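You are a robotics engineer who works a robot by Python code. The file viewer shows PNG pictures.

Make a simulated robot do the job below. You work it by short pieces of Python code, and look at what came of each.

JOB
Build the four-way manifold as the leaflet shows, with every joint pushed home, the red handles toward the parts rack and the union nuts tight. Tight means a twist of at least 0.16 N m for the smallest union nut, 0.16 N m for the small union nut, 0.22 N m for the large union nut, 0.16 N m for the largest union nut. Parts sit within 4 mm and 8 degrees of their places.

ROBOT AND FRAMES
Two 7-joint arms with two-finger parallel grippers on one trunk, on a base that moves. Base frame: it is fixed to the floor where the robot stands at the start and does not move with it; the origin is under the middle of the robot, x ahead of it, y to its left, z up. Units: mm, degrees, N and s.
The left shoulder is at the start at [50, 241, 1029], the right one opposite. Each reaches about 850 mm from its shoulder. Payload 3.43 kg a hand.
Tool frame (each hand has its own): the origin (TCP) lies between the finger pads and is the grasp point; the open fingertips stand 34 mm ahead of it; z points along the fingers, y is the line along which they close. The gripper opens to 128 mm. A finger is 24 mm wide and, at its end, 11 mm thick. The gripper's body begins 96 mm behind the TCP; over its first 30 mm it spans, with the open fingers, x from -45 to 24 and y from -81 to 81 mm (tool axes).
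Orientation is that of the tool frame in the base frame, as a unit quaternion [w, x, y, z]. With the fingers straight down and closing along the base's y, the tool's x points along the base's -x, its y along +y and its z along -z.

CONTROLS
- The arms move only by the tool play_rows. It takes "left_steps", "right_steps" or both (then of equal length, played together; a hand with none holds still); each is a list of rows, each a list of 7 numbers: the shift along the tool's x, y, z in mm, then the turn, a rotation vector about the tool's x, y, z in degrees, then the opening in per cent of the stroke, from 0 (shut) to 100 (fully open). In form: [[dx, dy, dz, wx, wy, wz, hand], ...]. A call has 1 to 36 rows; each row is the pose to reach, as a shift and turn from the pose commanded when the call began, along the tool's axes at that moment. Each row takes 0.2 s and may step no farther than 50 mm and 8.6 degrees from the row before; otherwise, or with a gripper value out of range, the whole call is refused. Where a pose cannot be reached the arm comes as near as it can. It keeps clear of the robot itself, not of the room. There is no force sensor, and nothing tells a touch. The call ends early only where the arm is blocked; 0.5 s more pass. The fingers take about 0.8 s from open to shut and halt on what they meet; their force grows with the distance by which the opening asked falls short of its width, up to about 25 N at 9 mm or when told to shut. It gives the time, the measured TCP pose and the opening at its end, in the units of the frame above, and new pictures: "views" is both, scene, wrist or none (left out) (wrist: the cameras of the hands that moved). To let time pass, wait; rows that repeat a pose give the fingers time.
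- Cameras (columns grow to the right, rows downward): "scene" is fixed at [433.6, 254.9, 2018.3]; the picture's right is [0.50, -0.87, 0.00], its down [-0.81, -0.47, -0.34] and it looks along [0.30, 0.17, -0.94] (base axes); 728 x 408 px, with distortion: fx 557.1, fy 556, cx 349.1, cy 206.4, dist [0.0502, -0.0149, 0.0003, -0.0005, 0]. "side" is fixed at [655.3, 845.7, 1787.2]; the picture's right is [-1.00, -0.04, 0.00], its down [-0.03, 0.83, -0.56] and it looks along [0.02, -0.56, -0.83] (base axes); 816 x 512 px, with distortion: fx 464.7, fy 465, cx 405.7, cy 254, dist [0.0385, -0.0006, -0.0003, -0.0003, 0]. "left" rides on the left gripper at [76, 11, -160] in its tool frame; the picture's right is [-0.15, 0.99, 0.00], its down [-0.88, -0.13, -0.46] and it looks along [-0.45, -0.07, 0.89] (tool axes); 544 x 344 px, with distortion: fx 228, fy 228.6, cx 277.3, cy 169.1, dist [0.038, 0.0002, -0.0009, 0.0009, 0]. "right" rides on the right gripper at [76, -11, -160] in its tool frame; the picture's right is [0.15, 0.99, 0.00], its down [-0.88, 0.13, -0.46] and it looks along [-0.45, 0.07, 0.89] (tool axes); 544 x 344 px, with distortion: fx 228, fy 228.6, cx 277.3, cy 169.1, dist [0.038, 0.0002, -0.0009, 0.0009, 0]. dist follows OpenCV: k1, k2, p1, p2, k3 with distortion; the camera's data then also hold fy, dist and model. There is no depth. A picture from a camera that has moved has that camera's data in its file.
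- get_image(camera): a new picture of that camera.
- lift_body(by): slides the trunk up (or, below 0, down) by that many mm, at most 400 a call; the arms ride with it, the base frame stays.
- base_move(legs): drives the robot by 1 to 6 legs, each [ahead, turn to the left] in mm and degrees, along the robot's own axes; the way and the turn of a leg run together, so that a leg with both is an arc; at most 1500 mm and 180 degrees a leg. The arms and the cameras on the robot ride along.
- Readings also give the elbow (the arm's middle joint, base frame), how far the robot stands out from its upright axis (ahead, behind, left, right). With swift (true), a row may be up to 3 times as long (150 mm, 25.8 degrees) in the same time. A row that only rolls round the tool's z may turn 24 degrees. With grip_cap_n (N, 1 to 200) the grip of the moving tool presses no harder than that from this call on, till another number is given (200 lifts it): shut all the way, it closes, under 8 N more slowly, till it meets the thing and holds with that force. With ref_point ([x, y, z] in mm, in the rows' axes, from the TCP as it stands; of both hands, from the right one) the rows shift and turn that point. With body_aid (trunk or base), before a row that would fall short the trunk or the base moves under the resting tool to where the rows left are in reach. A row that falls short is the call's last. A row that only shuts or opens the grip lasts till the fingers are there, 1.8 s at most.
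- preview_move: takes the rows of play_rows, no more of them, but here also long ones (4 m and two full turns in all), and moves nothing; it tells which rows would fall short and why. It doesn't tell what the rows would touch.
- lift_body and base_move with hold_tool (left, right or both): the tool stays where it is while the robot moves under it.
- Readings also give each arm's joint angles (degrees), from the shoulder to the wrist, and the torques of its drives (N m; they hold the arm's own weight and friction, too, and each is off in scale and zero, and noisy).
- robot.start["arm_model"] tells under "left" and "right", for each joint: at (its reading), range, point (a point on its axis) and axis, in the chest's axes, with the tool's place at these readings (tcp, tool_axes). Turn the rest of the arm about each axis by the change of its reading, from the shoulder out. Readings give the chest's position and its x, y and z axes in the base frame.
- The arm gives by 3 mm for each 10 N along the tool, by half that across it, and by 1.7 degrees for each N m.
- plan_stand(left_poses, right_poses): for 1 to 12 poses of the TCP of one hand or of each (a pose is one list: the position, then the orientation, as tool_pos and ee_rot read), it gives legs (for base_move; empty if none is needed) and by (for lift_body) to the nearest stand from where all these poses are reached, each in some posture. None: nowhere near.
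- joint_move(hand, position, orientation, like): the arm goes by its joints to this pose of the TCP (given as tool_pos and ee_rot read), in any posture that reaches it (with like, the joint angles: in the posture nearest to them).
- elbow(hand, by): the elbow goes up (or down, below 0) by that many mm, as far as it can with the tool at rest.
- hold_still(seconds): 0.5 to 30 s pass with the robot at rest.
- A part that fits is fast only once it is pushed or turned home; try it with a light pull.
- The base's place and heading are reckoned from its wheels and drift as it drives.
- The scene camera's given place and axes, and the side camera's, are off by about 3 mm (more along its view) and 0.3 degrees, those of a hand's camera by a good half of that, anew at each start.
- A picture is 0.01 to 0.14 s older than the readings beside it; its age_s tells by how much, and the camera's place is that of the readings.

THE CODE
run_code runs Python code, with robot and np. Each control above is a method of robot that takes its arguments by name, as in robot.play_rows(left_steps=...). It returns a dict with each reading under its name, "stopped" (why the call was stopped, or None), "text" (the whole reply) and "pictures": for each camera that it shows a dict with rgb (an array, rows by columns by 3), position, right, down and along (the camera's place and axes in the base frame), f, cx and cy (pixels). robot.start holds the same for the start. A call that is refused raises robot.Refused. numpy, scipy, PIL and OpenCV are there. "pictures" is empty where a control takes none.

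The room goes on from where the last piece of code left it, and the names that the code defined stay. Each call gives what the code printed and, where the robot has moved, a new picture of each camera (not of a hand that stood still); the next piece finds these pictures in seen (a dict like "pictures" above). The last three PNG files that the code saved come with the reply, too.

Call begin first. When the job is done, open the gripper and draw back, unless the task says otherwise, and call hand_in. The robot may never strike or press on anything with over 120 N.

Request:
begin()

```text
The code runs in /workdir/runs/start0.
clock: 0.0
left_tool_pos: [269.2, 348.3, 1116.8]
left_ee_rot: [0.0, -0.001, 1.0, 0.0]
left_grip_width: 128.0
left_joint angles: [10.3, 127.7, 29.6, 104.3, -39.4, 112.0, -148.2]
left_joint torques: [4.7, 6.04, 2.75, -3.55, 0.07, 0.0, 0.03]
left_elbow: [30.2, 481.4, 1225.6]
right_tool_pos: [416.6, -345.0, 1016.0]
right_ee_rot: [0.0, 0.0, 1.0, 0.0]
right_grip_width: 128.2
right_joint angles: [-21.5, 131.4, 35.9, 95.0, -51.4, 93.4, -153.1]
right_joint torques: [12.73, 6.6, 4.33, -2.95, 0.05, 0.01, 0.06]
right_elbow: [143.3, -466.4, 1220.5]
trunk travel left (down, up): [-200.0, 201.0]
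robot x, y, heading: [4.0, 2.2, -0.1]
stands out: [462.0, 280.0, 555.0, 540.0]
chest position: [-0.5, -1.1, 1028.0]
chest axes: [[1.0, 0.0, 0.0], [0.0, 1.0, 0.0], [0.0, 0.0, 1.0]]
at 0 s; pictures: scene, right, left, side
```

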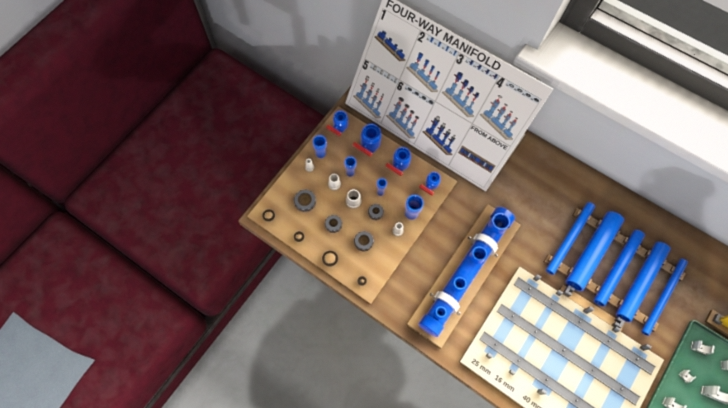

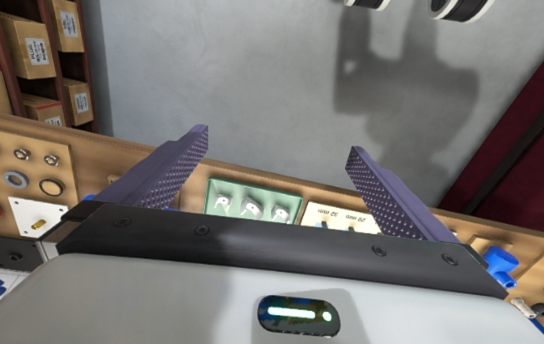

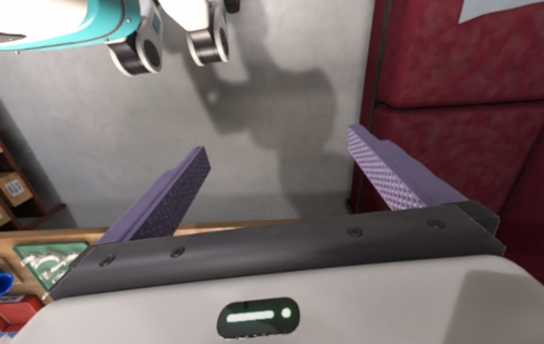

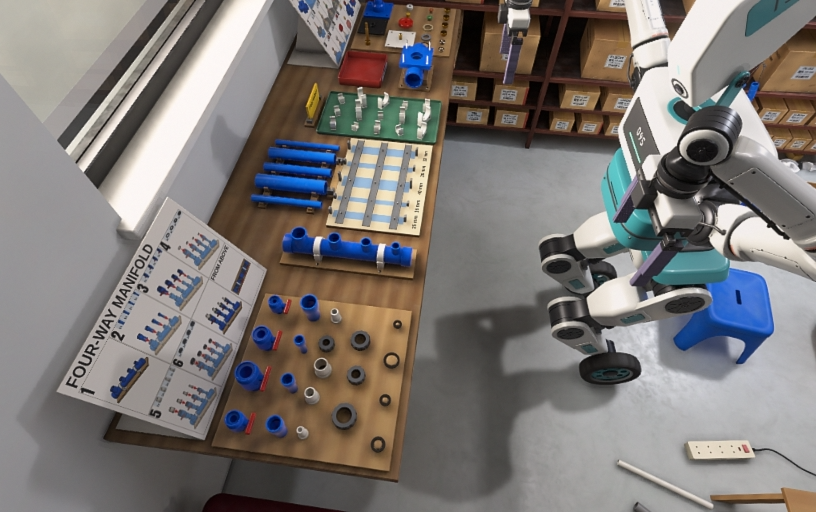

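```python
import cv2, os
from PIL import Image
print(robot.start.keys())
print(robot.start['arm_model'])
P=robot.start['pictures']
for k,v in P.items():
    print(k,{a:(b if a!='rgb' else b.shape) for a,b in v.items()})
def crop(img,x0,y0,x1,y1,s,name):
    c=img[y0:y1,x0:x1]
    c=cv2.resize(c,None,fx=s,fy=s,interpolation=cv2.INTER_CUBIC)
    Image.fromarray(c).save(name)
crop(P['scene']['rgb'],330,0,570,200,5,'a.png')
crop(P['side']['rgb'],40,180,440,490,3,'b.png')
crop(P['scene']['rgb'],230,90,540,360,4,'c.png')
```

```text
dict_keys(['stopped', 'text', 'clock', 'left_tool_pos', 'left_ee_rot', 'left_grip_width', 'left_joint angles', 'left_joint torques', 'left_elbow', 'right_tool_pos', 'right_ee_rot', 'right_grip_width', 'right_joint angles', 'right_joint torques', 'right_elbow', 'trunk travel left (down, up)', 'robot x, y, heading', 'stands out', 'chest position', 'chest axes', 'pictures', 'arm_model'])
{'left': {'at': [10.33, 127.66, 29.57, 104.29, -39.44, 112.01, -148.22], 'range': [[-66.0, 170.0], [-23.0, 147.0], [-147.0, 147.0], [2.0, 144.0], [-164.0, 164.0], [-115.0, 115.0], [-172.0, 172.0]], 'point': [[50.0, 176.7, 0.0], [50.0, 241.1, 0.0], [39.8, 314.8, 55.9], [31.7, 480.5, 197.1], [109.2, 447.6, 247.5], [270.0, 348.1, 324.0], [270.0, 348.1, 269.0]], 'axis': [[0.0, -1.0, 0.0], [0.9838, 0.0, 0.1793], [0.1096, -0.7916, -0.6011], [0.609, 0.5314, -0.5888], [-0.7883, 0.4877, -0.3752], [0.5261, 0.8504, 0.0], [-0.0004, 0.0002, 1.0]], 'slides': [False, False, False, False, False, False, False], 'tcp': [270.1, 348.0, 88.0], 'tool_axes': [[-1.0, -0.0006, -0.0004], [-0.0006, 1.0, -0.0002], [0.0004, -0.0002, -1.0]]}, 'right': {'at': [-21.45, 131.36, 35.92, 94.99, -51.41, 93.4, -153.08], 'range': [[-66.0, 170.0], [-23.0, 147.0], [-147.0, 147.0], [2.0, 144.0], [-164.0, 164.0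], [-115.0, 115.0], [-172.0, 172.0]], 'point': [[50.0, -176.8, 0.0], [50.0, -241.2, 0.0], [72.5, -310.9, 57.2], [143.2, -466.1, 192.9], [235.1, -437.0, 211.1], [416.7, -344.9, 223.3], [416.7, -344.9, 168.3]], 'axis': [[0.0, -1.0, 0.0], [-0.9307, 0.0, 0.3658], [0.2417, -0.7505, 0.6151], [-0.3237, 0.5352, 0.7803], [0.8903, 0.4515, 0.0596], [-0.4523, 0.8919, 0.0], [0.0002, 0.0001, -1.0]], 'slides': [False, False, False, False, False, False, False], 'tcp': [416.8, -344.9, -12.7], 'tool_axes': [[-1.0, 0.0005, -0.0002], [0.0005, 1.0, 0.0001], [0.0002, 0.0001, -1.0]]}}
scene {'position': array([ 433.6,  254.9, 2018.3]), 'right': array([ 0.4995, -0.8663,  0.    ]), 'down': array([-0.8134, -0.469 , -0.3441]), 'along': array([ 0.2981,  0.1719, -0.9389]), 'f': 557.1, 'cx': 349.1, 'cy': 206.4, 'fy': 556.0, 'dist': array([ 0.0502, -0.0149,  0.0003, -0.0005,  0.    ]), 'model': 'radial', 'age_s': 0.042, 'rgb': (408, 728, 3)}
right {'position': array([ 341.1, -356.4, 1174.4]), 'right': array([-0.1465,  0.9892,  0.0012]), 'down': array([0.8812, 0.1299, 0.4545]), 'along': array([ 0.4494,  0.0676, -0.8907]), 'f': 228.0, 'cx': 277.3, 'cy': 169.1, 'fy': 228.6, 'dist': array([ 0.038 ,  0.0002, -0.0009,  0.0009,  0.    ]), 'model': 'radial', 'age_s': 0.02, 'rgb': (344, 544, 3)}
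left {'position': array([ 193.6,  359.1, 1274.9]), 'right': array([1.450e-01, 9.894e-01, 3.000e-04]), 'down': array([ 0.8804, -0.1292,  0.4563]), 'along': array([ 0.4515, -0.0659, -0.8898]), 'f': 228.0, 'cx': 277.3, 'cy': 169.1, 'fy': 228.6, 'dist': array([ 0.038 ,  0.0002, -0.0009,  0.0009,  0.    ]), 'model': 'radial', 'age_s': 0.019, 'rgb': (344, 544, 3)}
side {'position': array([ 655.3,  845.7, 1787.2]), 'right': array([-0.9993, -0.0383,  0.    ]), 'down': array([-0.0318,  0.8292, -0.5581]), 'along': array([ 0.0214, -0.5577, -0.8298]), 'f': 464.7, 'cx': 405.7, 'cy': 254.0, 'fy': 465.0, 'dist': array([ 0.0385, -0.0006, -0.0003, -0.0003,  0.    ]), 'model': 'radial', 'age_s': 0.039, 'rgb': (512, 816, 3)}
at 0 s; pictures: a.png, b.png, c.png
```

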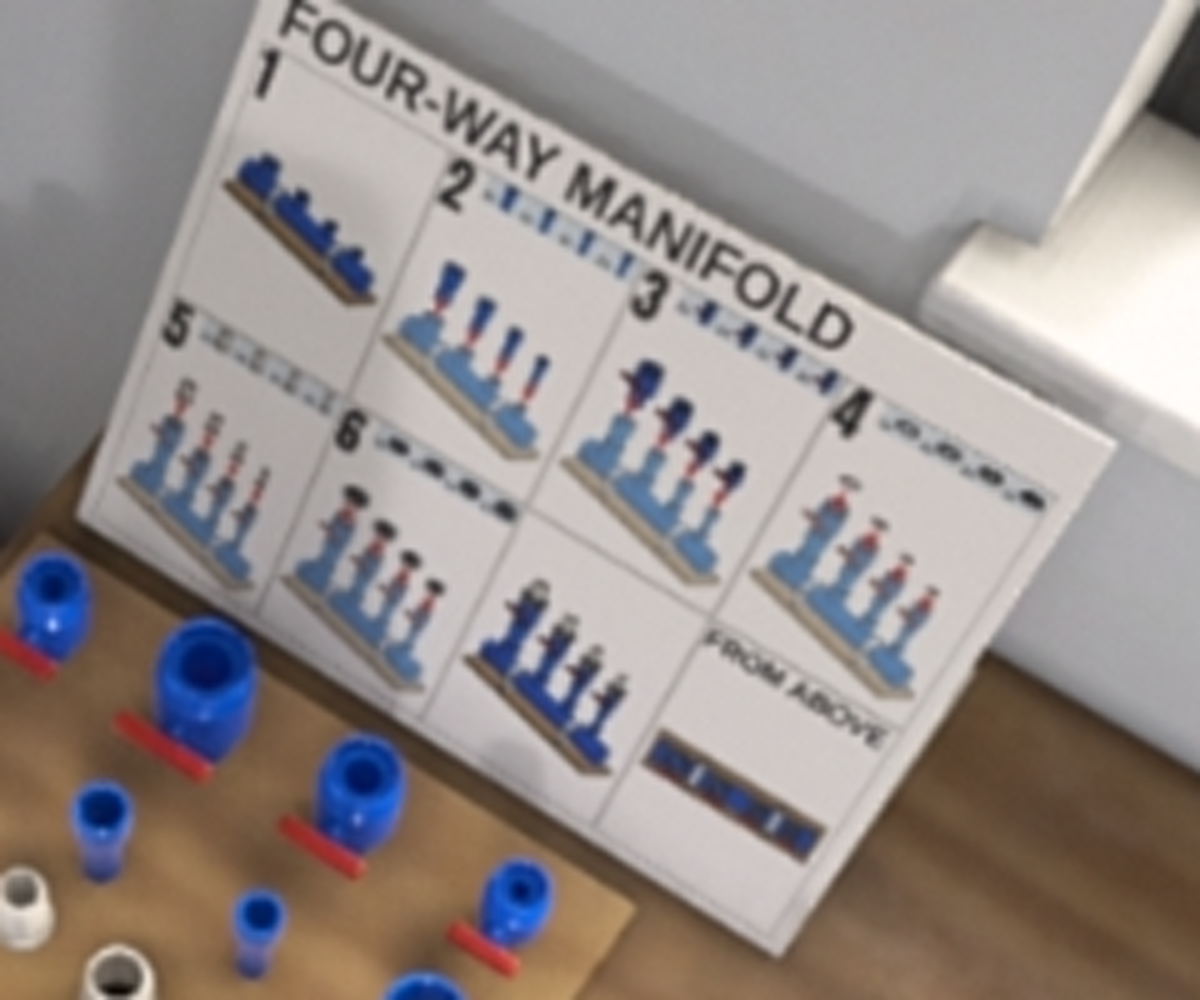

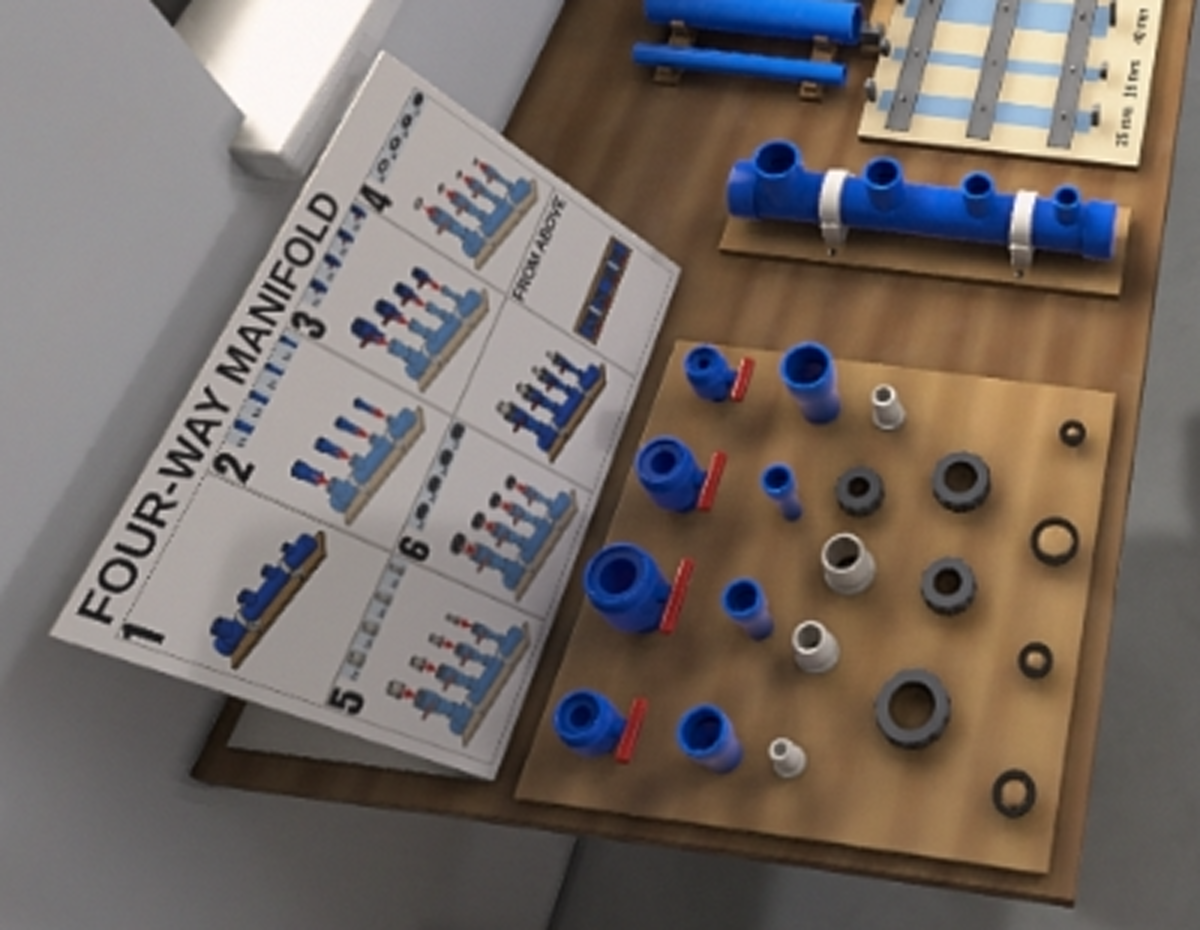

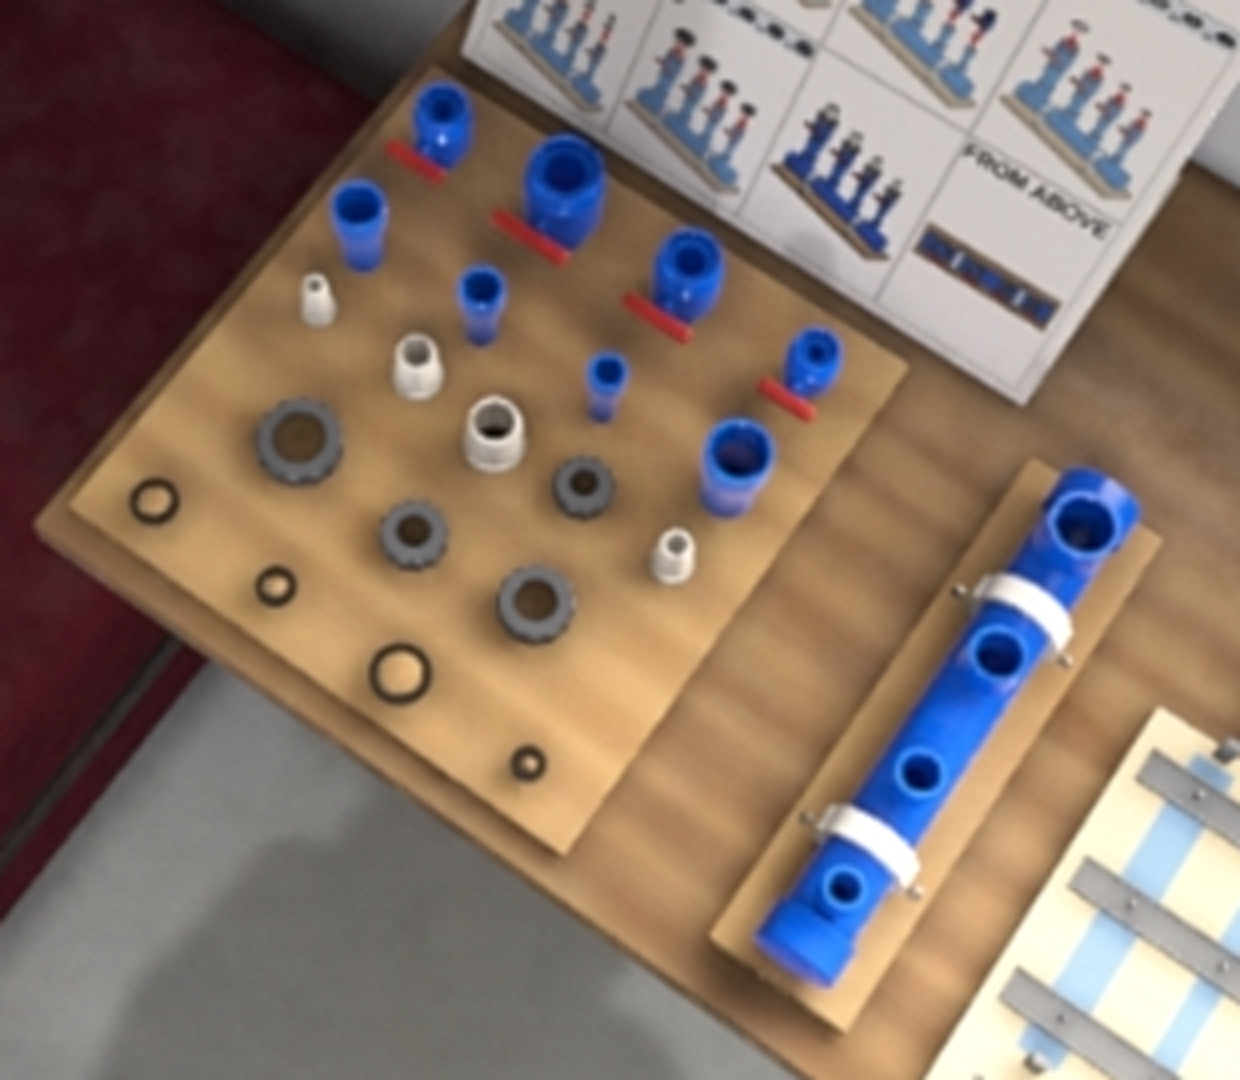

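```python
from scipy.spatial.transform import Rotation as Rot
np.set_printoptions(precision=2,suppress=True,linewidth=150)
def camR(c): return np.array([c['right'],c['down'],c['along']],float)
def K(c): return np.array([[c['f'],0,c['cx']],[0,c['fy'],c['cy']],[0,0,1.]])
def proj(c,X):
    X=np.atleast_2d(np.array(X,float))
    Y=(X-c['position'])@camR(c).T
    x=Y[:,0]/Y[:,2];y=Y[:,1]/Y[:,2]
    k1,k2,p1,p2,k3=c['dist'];r2=x*x+y*y
    d=1+k1*r2+k2*r2*r2+k3*r2**3
    xd=x*d+2*p1*x*y+p2*(r2+2*x*x); yd=y*d+p1*(r2+2*y*y)+2*p2*x*y
    return np.c_[c['f']*xd+c['cx'],c['fy']*yd+c['cy']]
def ray(c,uv):
    p=cv2.undistortPoints(np.array(uv,float).reshape(-1,1,2),K(c),np.array(c['dist'],float)).reshape(-1,2)
    d=np.c_[p,np.ones(len(p))]@camR(c)
    d/=np.linalg.norm(d,axis=1)[:,None]
    return d
def onz(c,uv,z):
    d=ray(c,uv); t=(z-c['position'][2])/d[:,2]
    return (c['position']+d*t[:,None]).squeeze()
def tri(obs):
    A=np.zeros((3,3));b=np.zeros(3)
    for c,uv in obs:
        d=ray(c,uv)[0];M=np.eye(3)-np.outer(d,d);A+=M;b+=M@c['position']
    X=np.linalg.solve(A,b)
    res=[np.linalg.norm(proj(c,X)[0]-np.array(uv)) for c,uv in obs]
    return X,np.array(res)
S0=P['scene'];D0=P['side']
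def sc(u,v): return (230+(u+.5)/4-.5,90+(v+.5)/4-.5)
def sd(u,v): return (40+(u+.5)/3-.5,180+(v+.5)/3-.5)
pts={'ring25':((154,501),(1014,793)),'ring20':((276,586),(1035,660)),'ring32':((400,673),(1054,541)),'ring16':((528,763),(1072,433)),
'nut32':((299,436),(913,705)),'nut20':((413,531),(948,583)),'nut25':((536,600),(961,478)),'nut16':((583,483),(860,488)),
'tail16':((316,284),(781,749)),'tail25':((416,351),(810,637)),'tail32':((494,419),(844,551)),'tail20':((677,543),(884,395)),
'ris25':((359,204),(705,728)),'ris20':((482,286),(742,597)),'ris16':((608,369),(778,478)),'ris32':((739,449),(808,366)),
'val20':((443,106),(579,712)),'val32':((566,170),(617,575)),'val25':((690,259),(662,460)),'val16':((818,351),(704,361)),
's32':((1084,524),(777,158)),'s25':((998,654),(883,172)),'s20':((919,772),(977,186)),'s16':((844,887),(1066,196)),
'bc1':((70,507),(1049,871)),'bc2':((563,853),(1115,393)),'bc3':((909,367),(675,341)),'bc4':((436,64),(517,797)),
'tablec':((35,524),(1075,903)),'lf_tr':(((550.5-230)*4,(88.5-90)*4),(383,51)),'lf_br':((1024,404),(681,269)),'lf_bl':((461,52),(493,779)),
'hb1':((711,937),(1120,294)),'hb2':((1031,459),(719,249))}
G={}
for k,(a,b) in pts.items():
    X,r=tri([(S0,sc(*a)),(D0,sd(*b))]);G[k]=X;print(k,X,r)
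```

```text
ring25 [717.78 637.   773.84] [1.37 1.57]
ring20 [709.13 546.9  773.83] [1.45 1.55]
ring32 [700.31 457.47 774.16] [1.55 1.55]
ring16 [691.16 367.82 774.4 ] [1.52 1.43]
nut32 [793.13 582.92 780.61] [1.09 1.21]
nut20 [776.96 494.2  778.28] [1.41 1.48]
nut25 [775.6  410.95 778.81] [1.23 1.21]
nut16 [852.26 422.36 779.58] [1.26 1.28]
tail16 [875.86 619.96 800.96] [1.11 1.31]
tail25 [867.44 545.14 803.74] [1.23 1.37]
tail32 [851.86 482.98 806.94] [1.26 1.33]
tail20 [839.13 354.61 803.79] [1.33 1.29]
ris25 [921.16 615.61 832.84] [0.96 1.14]
ris20 [913.55 526.7  829.02] [1.26 1.41]
ris16 [903.93 437.34 828.93] [1.15 1.2 ]
ris32 [894.74 348.23 836.43] [1.08 1.06]
val20 [1006.48  607.09  828.11] [1.48 1.81]
val32 [998.81 518.44 841.99] [1.37 1.57]
val25 [988.65 428.66 833.83] [1.67 1.8 ]
val16 [979.74 338.11 819.21] [1.45 1.46]
s32 [946.47 161.81 849.21] [1.55 1.37]
s25 [856.94 170.43 845.87] [1.73 1.5 ]
s20 [778.18 178.49 841.48] [1.74 1.49]
s16 [703.57 185.48 841.02] [1.87 1.57]
bc1 [692.   682.18 761.11] [1.15 1.35]
bc2 [658.21 326.29 764.73] [1.53 1.39]
bc3 [1026.48  289.2   759.28] [1.93 1.91]
bc4 [1061.5   646.81  759.65] [0.71 0.89]
tablec [674.48 698.74 748.53] [0.88 1.04]
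lf_tr [1181.75  209.52 1026.39] [2.25 2.28]
lf_br [1037.39  218.38  759.88] [1.35 1.27]
lf_bl [1078.25  636.6   761.78] [1.48 1.87]
hb1 [657.62 232.72 766.2 ] [1.21 1.04]
hb2 [1006.36  199.52  763.72] [1.75 1.62]
at 0 s; pictures: none, as the robot has not moved
```

```python
L0=P['left'];R0=P['right']
print('sofa front edge, scene, z=400/450', onz(S0,[(280,255),(215,320),(150,408)],400), onz(S0,[(280,255),(215,320),(150,408)],450))
print('sofa foot', onz(S0,[(283,258),(160,405)],0))
print('sofa in left cam z=0', onz(L0,[(374,5),(352,195)],0))
print('sofa in left cam z=420', onz(L0,[(392,5),(372,195)],420))
print('sofa side cam z=420', onz(D0,[(205,497),(410,510)],420))
print('stool', onz(D0,[(680,345),(745,362),(770,330)],0), onz(D0,[(712,272),(765,275),(772,325),(715,325)],270))
print('wheels', onz(D0,[(610,370),(600,272)],80))
print('knees', onz(D0,[(550,305),(542,245)],300))
print('table edge', onz(D0,[(398,480),(430,230),(462,10)],750))
print('strip', onz(D0,[(690,450),(620,462),(710,500)],0))
crop(D0['rgb'],500,0,816,512,2,'a.png')
```

```text
sofa front edge, scene, z=400/450 [[709.57 652.84 400.  ]
 [454.77 710.47 400.  ]
 [175.39 726.74 400.  ]] [[701.04 640.55 450.  ]
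 [454.11 696.39 450.  ]
 [183.37 712.16 450.  ]]
sofa foot [[773.59 735.32   0.  ]
 [135.54 820.03  -0.  ]]
sofa in left cam z=0 [[  84.37  815.24    0.  ]
 [1103.32  727.16    0.  ]]
sofa in left cam z=420 [[129.21 717.95 420.  ]
 [816.1  692.87 420.  ]]
sofa side cam z=420 [[1180.95  704.62  420.  ]
 [ 649.09  717.32  420.  ]]
stool [[-424.75   45.36    0.  ]
 [-653.41  105.46   -0.  ]
 [-802.68  -37.93    0.  ]] [[-464.85 -136.23  270.  ]
 [-652.44 -130.58  270.  ]
 [-596.66   75.97  270.  ]
 [-403.57   84.94  270.  ]]
wheels [[ -88.86  194.15   80.  ]
 [-136.92 -240.59   80.  ]]
knees [[ 169.11   46.12  300.  ]
 [ 164.68 -216.3   300.  ]]
table edge [[  676.47   697.06   750.  ]
 [  617.48    65.55   750.  ]
 [  498.01 -1059.98   750.  ]]
strip [[-341.39  445.01    0.  ]
 [ -87.    497.67    0.  ]
 [-357.62  599.44    0.  ]]
at 0 s; pictures: a.png
```

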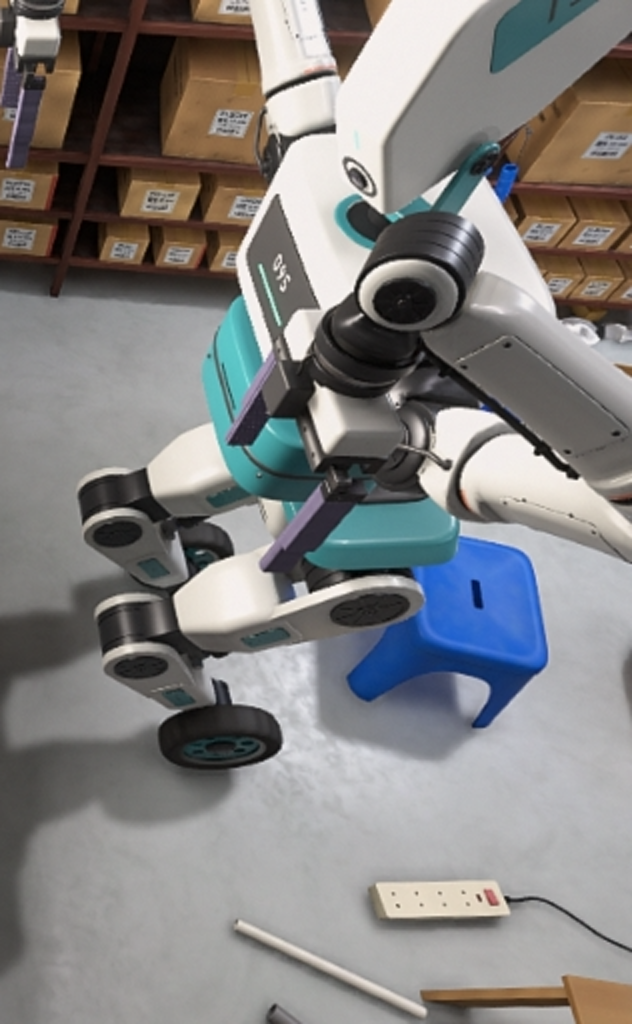

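```python
AM=robot.start['arm_model']
def fk(hand,q,full=False):
    m=AM[hand];T=np.eye(4);pts=[]
    for i in range(7):
        a=np.array(m['axis'][i]);a=a/np.linalg.norm(a);p=np.array(m['point'][i])
        pts.append(T[:3,:3]@p+T[:3,3])
        R=Rot.from_rotvec(a*np.radians(q[i]-m['at'][i])).as_matrix()
        Ti=np.eye(4);Ti[:3,:3]=R;Ti[:3,3]=p-R@p
        T=T@Ti
    p=T[:3,:3]@np.array(m['tcp'])+T[:3,3];R=T[:3,:3]@np.array(m['tool_axes']).T
    return (p,R,np.array(pts)) if full else (p,R)
m=AM['left'];p=np.array(m['point'])
print(np.linalg.norm(p[3]-p[1]),np.linalg.norm(p[5]-p[3]))
for e in (2,10,30,60): 
    q=list(m['at']);q[3]=e;pp=fk('left',q,True)[2];print(e,np.linalg.norm(pp[5]-pp[1]))
def Rdown(yaw): # yaw 0: tool x = -X, tool y=+Y
    return Rot.from_euler('z',yaw,degrees=True).as_matrix()@np.diag([-1.,1,-1])
def quat(R):
    q=Rot.from_matrix(R).as_quat();return [float(q[3]),float(q[0]),float(q[1]),float(q[2])]
def q2R(q): return Rot.from_quat([q[1],q[2],q[3],q[0]]).as_matrix()
poses=[[1006,607,810]+quat(Rdown(-5.5)),[1006,607,1000]+quat(Rdown(-5.5)),[946,162,1030]+quat(Rdown(-95.5)),[946,162,860]+quat(Rdown(-95.5)),[703,185,1030]+quat(Rdown(-95.5)),[703,185,860]+quat(Rdown(-95.5)),[718,637,790]+quat(Rdown(-5.5)),[691,368,790]+quat(Rdown(-5.5))]
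r=robot.plan_stand(left_poses=poses);print(r['text'])
```

```text
310.6375057844754 300.69961755878575
2 610.6335538609467
10 611.1915569626009
30 599.5924912666108
60 548.3067382155688
legs: [[0.0, 26.6], [503.1, 0.0], [0.0, -41.6]]
by: 200.0
at 0 s; pictures: scene, side
```

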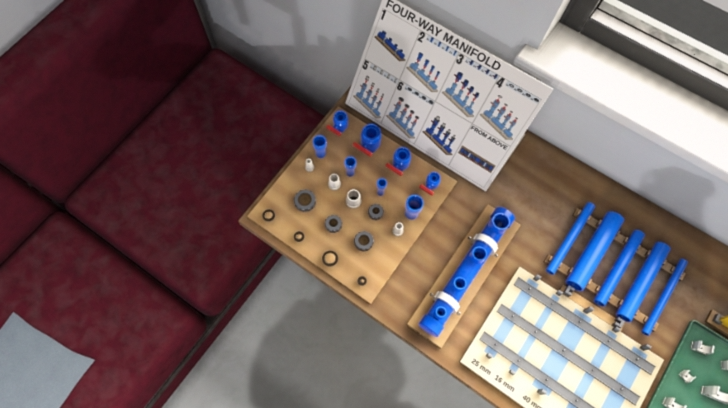

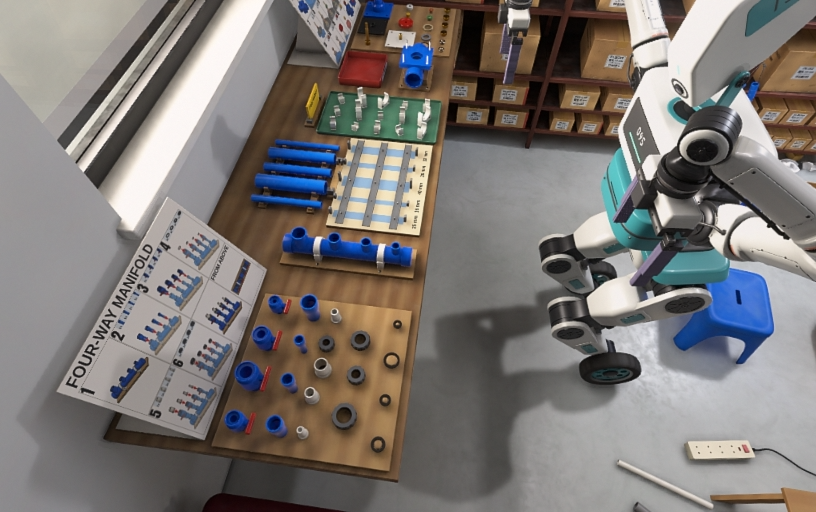

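```python
from scipy.optimize import least_squares
def jac(hand,q):
    m=AM[hand];T=np.eye(4);ax=[];pts=[]
    for i in range(7):
        a=np.array(m['axis'][i]);a=a/np.linalg.norm(a);p=np.array(m['point'][i])
        pts.append(T[:3,:3]@p+T[:3,3]);ax.append(T[:3,:3]@a)
        R=cv2.Rodrigues(a*np.radians(q[i]-m['at'][i]))[0]
        Ti=np.eye(4);Ti[:3,:3]=R;Ti[:3,3]=p-R@p
        T=T@Ti
    p=T[:3,:3]@np.array(m['tcp'])+T[:3,3];R=T[:3,:3]@np.array(m['tool_axes']).T
    ax=np.array(ax);pts=np.array(pts)
    J=np.r_[np.cross(ax,p-pts).T,ax.T*200]
    return p,R,J,pts
def ik(hand,p,R,q0,it=60):
    rg=np.array(AM[hand]['range']);mid=rg.mean(1);half=(rg[:,1]-rg[:,0])/2
    q=np.array(q0,float)
    for k in range(it):
        pp,RR,J,_=jac(hand,q)
        e=np.r_[p-pp,200*Rot.from_matrix(R@RR.T).as_rotvec()]
        Ji=J.T@np.linalg.inv(J@J.T+25*np.eye(6))
        u=(q-mid)/half
        g=-(u**5)*0.3*(k<it-8)
        dq=Ji@e+(np.eye(7)-Ji@J)@g
        dq=np.degrees(dq);dq*=min(1,20/np.abs(dq).max())
        q=np.clip(q+dq,rg[:,0],rg[:,1])
    pp,RR,J,_=jac(hand,q)
    e=np.r_[p-pp,200*Rot.from_matrix(R@RR.T).as_rotvec()]
    return q,np.linalg.norm(e),np.minimum(q-rg[:,0],rg[:,1]-q)
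import time
t=time.time()
for (x,y,h,z) in [(400,200,-10,1180),(380,200,-20,1180),(400,200,-10,1228)]:
    Rb=Rot.from_euler('z',h,degrees=True).as_matrix();print(x,y,h,z)
    for ps in poses:
        p=Rb.T@(np.array(ps[:3])-[x,y,z]);R=Rb.T@q2R(ps[3:])
        q,e,mg=ik('left',p,R,[10,60,29,90,-39,60,-100],40)
        print('  ',ps[:3],q.round(0),round(e,1),mg.min().round(0),mg.argmin())
print(time.time()-t)
```

```text
400 200 -10 1180
   [1006, 607, 810] [  72.   55.  -85.   54.  -93.   76. -172.] 14.3 0.0 6
   [1006, 607, 1000] [  99.   58.  -94.   60.  -88.   96. -172.] 6.2 0.0 6
   [946, 162, 1030] [  97.   12.  -84.   66.  -87.   99. -172.] 136.9 0.0 6
   [946, 162, 860] [  85.   12.  -98.   66.  -90.   79. -172.] 136.6 0.0 6
   [703, 185, 1030] [ 104.   22.  -86.  121.  -74.   91. -165.] 0.0 7.0 6
   [703, 185, 860] [  92.   18. -109.  121.  -98.   73. -162.] 0.0 10.0 6
   [718, 637, 790] [ -53.   60.   36.  119. -116.   82. -166.] 0.0 6.0 6
   [691, 368, 790] [  46.   61.  -82.  137. -127.   85.  -99.] 0.0 7.0 3
380 200 -20 1180
   [1006, 607, 810] [  62.   69.  -74.   59.  -93.   75. -172.] 14.9 0.0 6
   [1006, 607, 1000] [  96.   73.  -88.   64.  -92.   98. -172.] 7.7 0.0 6
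   [946, 162, 1030] [  97.   27.  -85.   75.  -87.  100. -172.] 123.2 0.0 6
   [946, 162, 860] [  86.   27.  -99.   75.  -91.   79. -172.] 122.8 0.0 6
   [703, 185, 1030] [ 105.   34.  -86.  127.  -73.   92. -162.] 0.0 10.0 6
   [703, 185, 860] [  90.   31. -108.  127. -101.   75. -158.] 0.0 14.0 6
   [718, 637, 790] [ -61.   45.   49.  119. -117.   84. -172.] 1.9 0.0 6
   [691, 368, 790] [  22.   71.  -60.  141. -129.   83.  -99.] 0.0 3.0 3
400 200 -10 1228
   [1006, 607, 810] [  67.   51.  -85.   48.  -92.   71. -172.] 24.6 0.0 6
   [1006, 607, 1000] [  91.   59.  -91.   61.  -90.   91. -172.] 4.7 0.0 6
   [946, 162, 1030] [  93.   13.  -88.   68.  -88.   94. -172.] 134.4 0.0 6
   [946, 162, 860] [  81.   10. -102.   62.  -91.   74. -172.] 141.2 0.0 6
   [703, 185, 1030] [ 101.   21.  -92.  123.  -80.   86. -164.] 0.0 8.0 6
   [703, 185, 860] [  88.   16. -115.  118. -104.   68. -161.] 0.0 11.0 6
   [718, 637, 790] [ -53.   65.   25.  113. -117.   70. -164.] 0.0 8.0 6
   [691, 368, 790] [  38.   58.  -82.  131. -134.   81. -101.] 0.0 13.0 3
1.0615310668945312
at 0 s; pictures: none, as the robot has not moved
```

```python
poses=[[1006,607,810]+quat(Rdown(174.5)),[1006,607,1000]+quat(Rdown(174.5)),[946,162,1030]+quat(Rdown(84.5)),[946,162,860]+quat(Rdown(84.5)),[703,185,1030]+quat(Rdown(84.5)),[703,185,860]+quat(Rdown(84.5)),[718,637,790]+quat(Rdown(174.5)),[691,368,790]+quat(Rdown(174.5))]
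for (x,y,h,z) in [(400,200,-10,1180),(380,200,-20,1180),(380,220,-20,1228)]:
    Rb=Rot.from_euler('z',h,degrees=True).as_matrix();print(x,y,h,z)
    for ps in poses:
        p=Rb.T@(np.array(ps[:3])-[x,y,z]);R=Rb.T@q2R(ps[3:])
        q,e,mg=ik('left',p,R,[30,60,0,90,-39,60,0],40)
        print('  ',ps[:3],q.round(0),round(e,1),mg.min().round(0),mg.argmin(),jac('left',q)[3][3].round(0))
```

```text
400 200 -10 1180
   [1006, 607, 810] [ 68.  54. -78.  54. -97.  78.   4.] 0.0 37.0 5 [233. 482. -70.]
   [1006, 607, 1000] [ 98.  58. -93.  60. -88.  96.   6.] 0.0 19.0 5 [227. 495.  25.]
   [946, 162, 1030] [ 105.   12. -100.   66.  -74.   90.  -33.] 0.0 25.0 5 [347. 284.  79.]
   [946, 162, 860] [ 84.  12. -96.  66. -92.  81. -31.] 0.0 34.0 5 [355. 286. -35.]
   [703, 185, 1030] [114.  21. -95. 121. -68.  82.  12.] 0.0 23.0 3 [320. 336. 121.]
   [703, 185, 860] [  86.   20. -103.  121. -101.   80.   17.] 0.0 23.0 3 [347. 329. -26.]
   [718, 637, 790] [ -45.   53.   34.  119. -120.   88.   10.] 0.0 21.0 0 [ -63.  497. -136.]
   [691, 368, 790] [ -66.  147.   24.  137. -124.   41.  114.] 24.2 0.0 0 [299. 403.  91.]
380 200 -20 1180
   [1006, 607, 810] [ 54.  67. -61.  59. -99.  79.   3.] 0.0 36.0 5 [165. 521. -72.]
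   [1006, 607, 1000] [ 93.  73. -83.  64. -94.  99.   6.] 0.0 16.0 5 [159. 532.   8.]
   [946, 162, 1030] [ 106.   27. -101.   75.  -75.   91.  -29.] 0.0 24.0 5 [325. 363.  76.]
   [946, 162, 860] [ 83.  27. -95.  75. -94.  81. -27.] 0.0 34.0 5 [333. 365. -35.]
   [703, 185, 1030] [114.  34. -95. 127. -69.  85.  16.] 0.0 17.0 3 [297. 396. 107.]
   [703, 185, 860] [  83.   33. -101.  127. -104.   82.   20.] 0.0 17.0 3 [319. 393. -36.]
   [718, 637, 790] [ -50.   38.   48.  119. -123.   94.    2.] 0.0 16.0 0 [-121.  444. -162.]
   [691, 368, 790] [ -66.  132.   17.  141. -129.   45.  113.] 6.0 0.0 0 [250. 469.  68.]
380 220 -20 1228
   [1006, 607, 810] [  50.   63.  -62.   56. -100.   74.    5.] 0.0 41.0 5 [177. 509. -94.]
   [1006, 607, 1000] [ 81.  73. -76.  68. -94.  94.   9.] 0.0 21.0 5 [159. 532. -12.]
   [946, 162, 1030] [100.  24. -99.  73. -80.  88. -27.] 0.0 27.0 5 [337. 350.  46.]
   [946, 162, 860] [ 77.  22. -94.  68. -98.  78. -29.] 0.0 37.0 5 [337. 339. -66.]
   [703, 185, 1030] [106.  29. -98. 126. -78.  82.  19.] 0.0 18.0 3 [320. 376.  76.]
   [703, 185, 860] [  75.   29. -102.  120. -111.   80.   19.] 0.0 24.0 3 [321. 373. -75.]
   [718, 637, 790] [ -49.   38.   38.  116. -128.   86.    5.] 0.0 17.0 0 [-117.  442. -168.]
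   [691, 368, 790] [ -66.  147.   16.  135. -140.   38.  133.] 81.4 0.0 0 [298. 405.  89.]
at 0 s; pictures: none, as the robot has not moved
```

```python
r=robot.lift_body(by=150);print(r['text'])
r=robot.base_move(legs=[[0,50],[285,0],[0,-58]]);print(r['text'])
```

```text
clock: 2.4
left_tool_pos: [271.1, 347.8, 1265.8]
left_ee_rot: [0.0, -0.001, 1.0, 0.0]
left_grip_width: 128.0
left_joint angles: [10.3, 127.6, 29.6, 104.3, -39.5, 112.0, -148.2]
left_joint torques: [4.09, 6.5, 2.95, -3.84, 0.18, 0.05, -0.03]
left_elbow: [34.1, 482.4, 1373.7]
right_tool_pos: [416.6, -346.1, 1165.3]
right_ee_rot: [0.0, 0.0, 1.0, 0.0]
right_grip_width: 128.2
right_joint angles: [-21.5, 131.3, 35.9, 95.0, -51.4, 93.4, -153.1]
right_joint torques: [13.02, 7.2, 4.12, -3.16, 0.16, 0.14, -0.03]
right_elbow: [141.4, -467.1, 1369.3]
trunk travel left (down, up): [-350.0, 51.0]
robot x, y, heading: [4.0, 2.2, -0.1]
stands out: [463.0, 280.0, 555.0, 540.0]
chest position: [0.6, -0.1, 1178.1]
chest axes: [[1.0, 0.0, -0.0001], [0.0, 1.0, 0.0], [0.0001, 0.0, 1.0]]
clock: 9.5
left_tool_pos: [509.0, 505.0, 1267.2]
left_ee_rot: [0.0, 0.09, 0.996, -0.001]
left_grip_width: 128.0
left_joint angles: [10.2, 127.7, 29.7, 104.2, -39.4, 112.1, -148.2]
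left_joint torques: [5.24, 5.8, 2.77, -3.51, 0.07, -0.03, 0.01]
left_elbow: [295.9, 680.7, 1374.8]
right_tool_pos: [526.4, -203.6, 1166.0]
right_ee_rot: [-0.001, 0.091, 0.996, 0.0]
right_grip_width: 128.2
right_joint angles: [-21.4, 131.3, 35.9, 95.0, -51.5, 93.4, -153.1]
right_joint torques: [11.85, 7.11, 4.14, -2.73, 0.13, 0.02, 0.11]
right_elbow: [235.0, -273.8, 1369.6]
trunk travel left (down, up): [-350.0, 51.0]
robot x, y, heading: [180.5, 212.0, -10.1]
stands out: [462.0, 280.0, 554.0, 540.0]
chest position: [179.3, 212.3, 1178.7]
chest axes: [[0.9838, -0.1794, 0.0], [0.1794, 0.9838, 0.0001], [0.0, -0.0001, 1.0]]
at 10 s; pictures: scene, right, left, side
```

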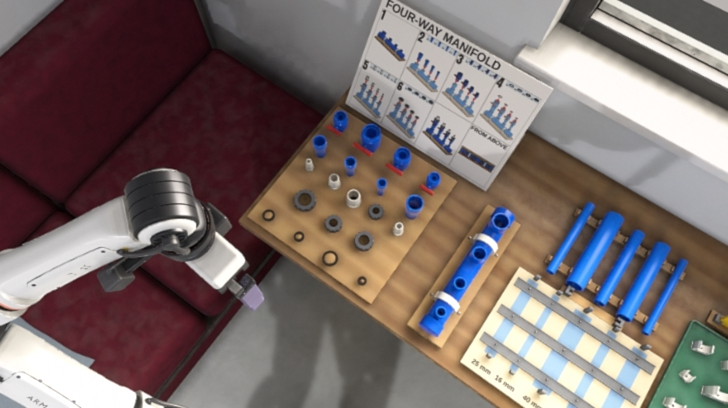

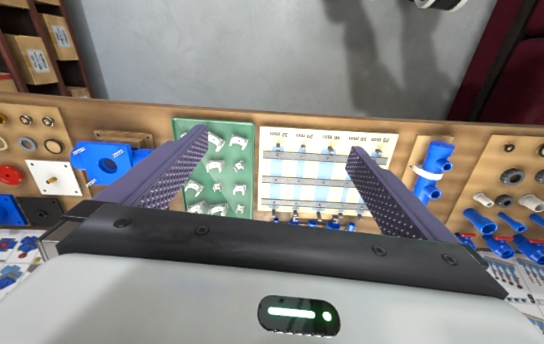

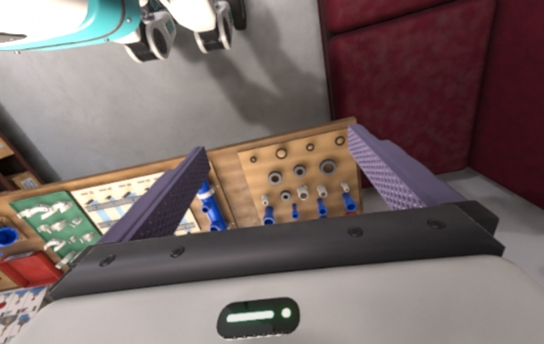

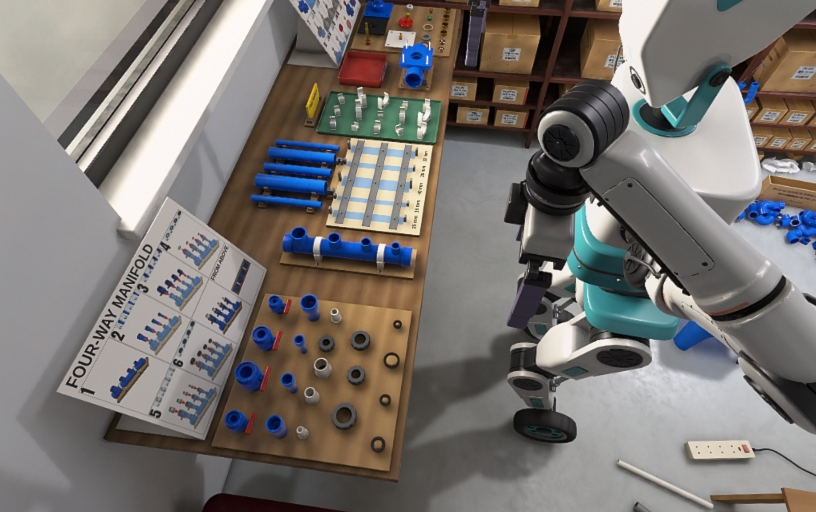

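```python
D=seen['side']
for z in (700,800,900): print(z,onz(D,[(568,265),(575,215)],z))
print(onz(D,[(508,372)],400))
r=robot.base_move(legs=[[205,0]]);print(r['text'])
```

```text
700 [[233.74 134.46 700.  ]
 [185.87 -43.68 700.  ]]
800 [[272.52 199.88 800.  ]
 [229.05  38.12 800.  ]]
900 [[311.29 265.3  900.  ]
 [272.23 119.93 900.  ]]
[361.28 336.34 400.  ]
clock: 11.0
left_tool_pos: [712.7, 469.3, 1265.7]
left_ee_rot: [-0.002, 0.088, 0.996, 0.0]
left_grip_width: 128.0
left_joint angles: [10.1, 127.8, 29.7, 104.1, -39.4, 112.1, -148.3]
left_joint torques: [5.23, 6.67, 2.92, -3.76, 0.16, 0.07, -0.01]
left_elbow: [496.3, 639.3, 1377.8]
right_tool_pos: [734.4, -238.7, 1164.0]
right_ee_rot: [-0.003, 0.09, 0.996, 0.0]
right_grip_width: 128.2
right_joint angles: [-21.5, 131.4, 35.9, 94.9, -51.4, 93.5, -153.2]
right_joint torques: [12.87, 7.0, 4.29, -2.79, 0.12, 0.17, 0.0]
right_elbow: [440.9, -308.9, 1371.3]
trunk travel left (down, up): [-350.0, 51.0]
robot x, y, heading: [379.6, 179.8, -10.1]
stands out: [466.0, 280.0, 554.0, 539.0]
chest position: [384.3, 174.1, 1178.5]
chest axes: [[0.9843, -0.1763, -0.0028], [0.1763, 0.9843, -0.0001], [0.0028, -0.0004, 1.0]]
at 11 s; pictures: scene, right, left, side
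```

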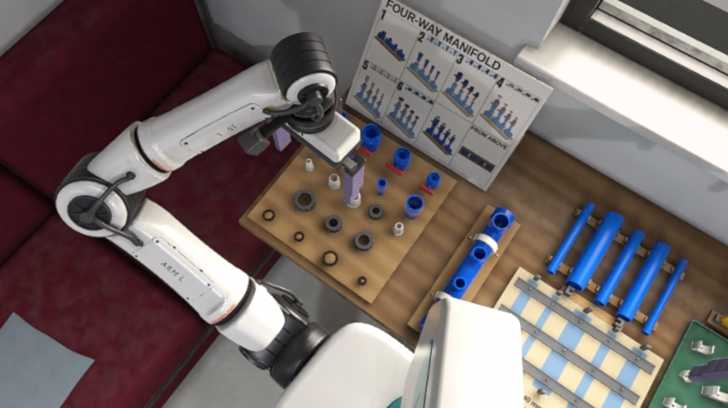

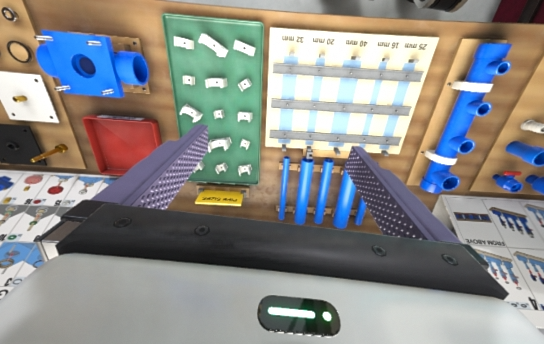

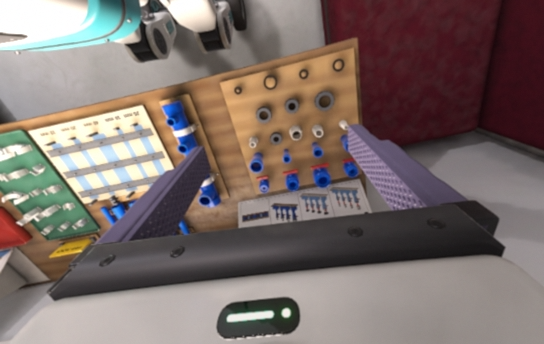

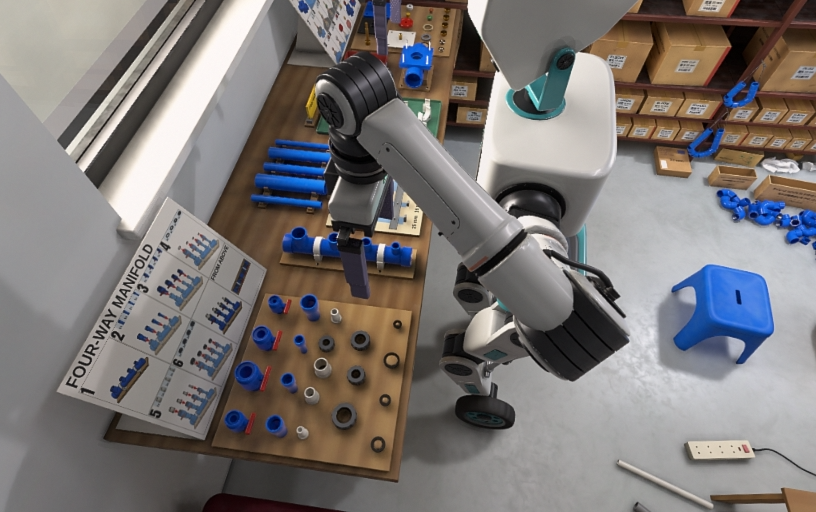

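```python
TY=-5.5
RT=Rot.from_euler('z',TY,degrees=True).as_matrix()
last={'r':r}
cmd={};grip={'left':100.,'right':100.}
def meas(h,r=None):
    r=r or last['r'];return np.array(r[h+'_tool_pos'],float),q2R(r[h+'_ee_rot'])
for h in ('left','right'): cmd[h]=meas(h)
def rep(h,r=None):
    r=r or last['r'];p,R=meas(h,r)
    e=Rot.from_matrix(R@cmd[h][1].T).as_rotvec(degrees=True)
    print(h,'t',r['clock'],'p',p,'dp',p-cmd[h][0],'dR',e,'w',r[h+'_grip_width'],'q',np.array(r[h+'_joint angles']).round(0),'stop',r['stopped'])
def chest(r=None):
    r=r or last['r'];return np.array(r['chest position']),np.array(r['chest axes']).T
def ikw(h,p,R,q0):
    c,Rc=chest();return ik(h,Rc.T@(np.array(p,float)-c),Rc.T@R,q0)
def jmove(h,p,R,like=None):
    kw={} if like is None else {'like':[float(x) for x in like]}
    r=robot.joint_move(hand=h,position=[float(x) for x in p],orientation=quat(R),**kw)
    last['r']=r;cmd[h]=(np.array(p,float),R);rep(h);return r
def interp(p0,R0,p1,R1,step,astep):
    rv=Rot.from_matrix(R0.T@R1).as_rotvec()
    n=int(max(1,np.ceil(np.linalg.norm(p1-p0)/step-1e-9),np.ceil(np.degrees(np.linalg.norm(rv))/astep-1e-9)))
    return [(p0+(p1-p0)*k/n,R0@Rot.from_rotvec(rv*k/n).as_matrix()) for k in range(1,n+1)]
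def torows(h,ps):
    p0,R0=cmd[h]
    return [[float(x) for x in np.r_[R0.T@(p-p0),Rot.from_matrix(R0.T@R).as_rotvec(degrees=True),g]] for p,R,g in ps]
def play(h,ps,views=None,quiet=False,**kw):
    i=0
    while i<len(ps):
        j=i
        while j<len(ps) and j-i<36 and np.degrees(Rot.from_matrix(cmd[h][1].T@ps[j][1]).magnitude())<170: j+=1
        ch=ps[i:j];k2=dict(kw)
        if views and j==len(ps): k2['views']=views
        r=robot.play_rows(**{h+'_steps':torows(h,ch)},**k2);last['r']=r
        cmd[h]=(ch[-1][0].copy(),ch[-1][1].copy());grip[h]=ch[-1][2]
        if r['stopped']:
            print('STOPPED',r['text']);rep(h);cmd[h]=meas(h);raise RuntimeError('stopped')
        i=j
    if not quiet: rep(h)
    return r
def path(h,wps,step=35,astep=8):
    p0,R0=cmd[h];g=grip[h];out=[]
    for w in wps:
        p1=p0 if w[0] is None else np.array(w[0],float);R1=R0 if w[1] is None else w[1]
        if len(w)>2 and w[2] is not None: g=w[2]
        st=w[3] if len(w)>3 else step
        out+=[(p,R,g) for p,R in interp(p0,R0,p1,R1,st,astep)];p0,R0=p1,R1
    return out
def move(h,p=None,R=None,g=None,step=35,astep=8,**kw): return play(h,path(h,[(p,R,g)],step,astep),**kw)
def pct(mm): return float(np.clip(mm/128*100,0,100))
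def snap(cam): return robot.get_image(camera=cam)['pictures'][cam]
def show(c,name='a.png',box=None,s=2):
    img=c['rgb'];box=box or (0,0,img.shape[1],img.shape[0]);crop(img,*box,s,name)
def Rpitch(yaw,pitch): # fingers toward yaw direction, pitched down; camera on top
    z=np.array([np.cos(np.radians(pitch)),0,-np.sin(np.radians(pitch))]);x=np.array([np.sin(np.radians(pitch)),0,np.cos(np.radians(pitch))])
    return Rot.from_euler('z',yaw,degrees=True).as_matrix()@np.c_[x,np.cross(z,x),z]
print(np.abs(Rpitch(TY,90)-Rdown(180+TY)).max())
p=[830,450,1120];R=Rpitch(TY,70)
q,e,mg=ikw('left',p,R,[60,60,-60,100,-90,80,0]);print(q,e,mg)
jmove('left',p,R,q)
```

```text
6.938893903907228e-17
[114.57  78.61 -81.48 123.65 -83.16 101.36  49.99] 4.0860024690281035e-13 [ 55.43  68.39  65.52  20.35  80.84  13.64 122.01]
left t 15.4 p [ 829.6  448.9 1119.8] dp [-0.4 -1.1 -0.2] dR [ 0.2  -0.07 -0.28] w 128.0 q [116.  78. -83. 123. -83. 101.  50.] stop None
at 15 s; pictures: scene, left, side
```

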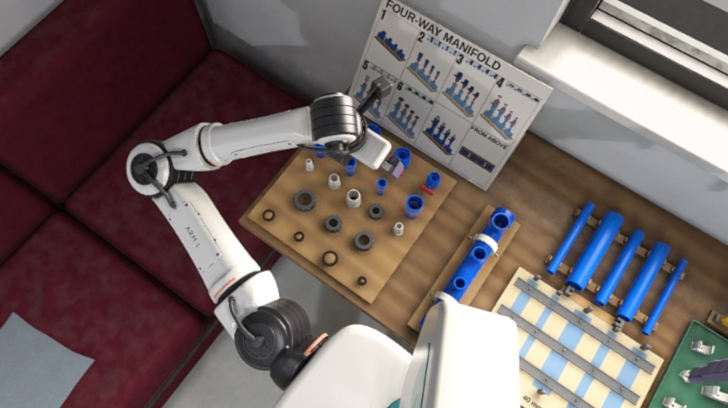

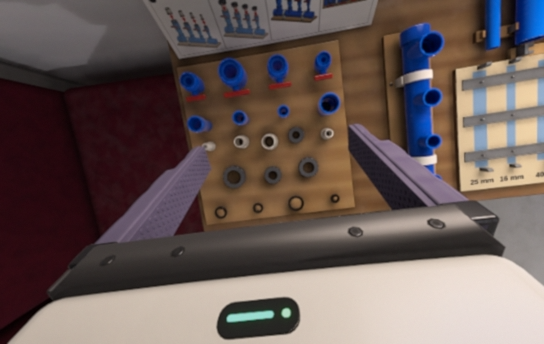

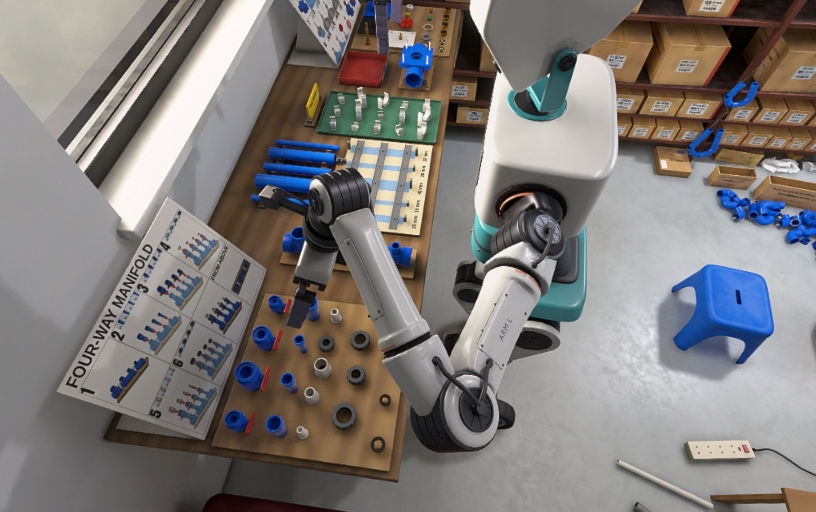

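```python
def overlay(c,Xs,name='a.png',box=None,s=2,circles=(),col=(0,255,0)):
    img=c['rgb'];box=box or (0,0,img.shape[1],img.shape[0])
    im=cv2.resize(img[box[1]:box[3],box[0]:box[2]],None,fx=s,fy=s,interpolation=cv2.INTER_CUBIC)
    f=lambda uv:((uv-np.array(box[:2])+.5)*s-.5)
    if len(Xs):
        for u,v in f(proj(c,Xs)): cv2.drawMarker(im,(int(round(u)),int(round(v))),col,cv2.MARKER_CROSS,8,1)
    for C in circles:
        for u,v in f(proj(c,C)): cv2.circle(im,(int(round(u*4)),int(round(v*4))),3,col,-1,cv2.LINE_AA,2)
    if name: Image.fromarray(im).save(name)
    return im
overlay(seen['left'],list(G.values()),'a.png',(150,0,470,240),4)
move('left',[1010,440,980],Rpitch(TY,28))
c1=snap('left');show(c1,'b.png',(80,0,480,240),3)
```

```text
left t 17.2 p [1009.6  439.1  982.8] dp [-0.4 -0.9  2.8] dR [ 0.03  0.19 -0.1 ] w 128.0 q [  84.   77. -100.  119. -163.   47.   82.] stop None
at 17 s; pictures: scene, left, side, a.png, b.png
```

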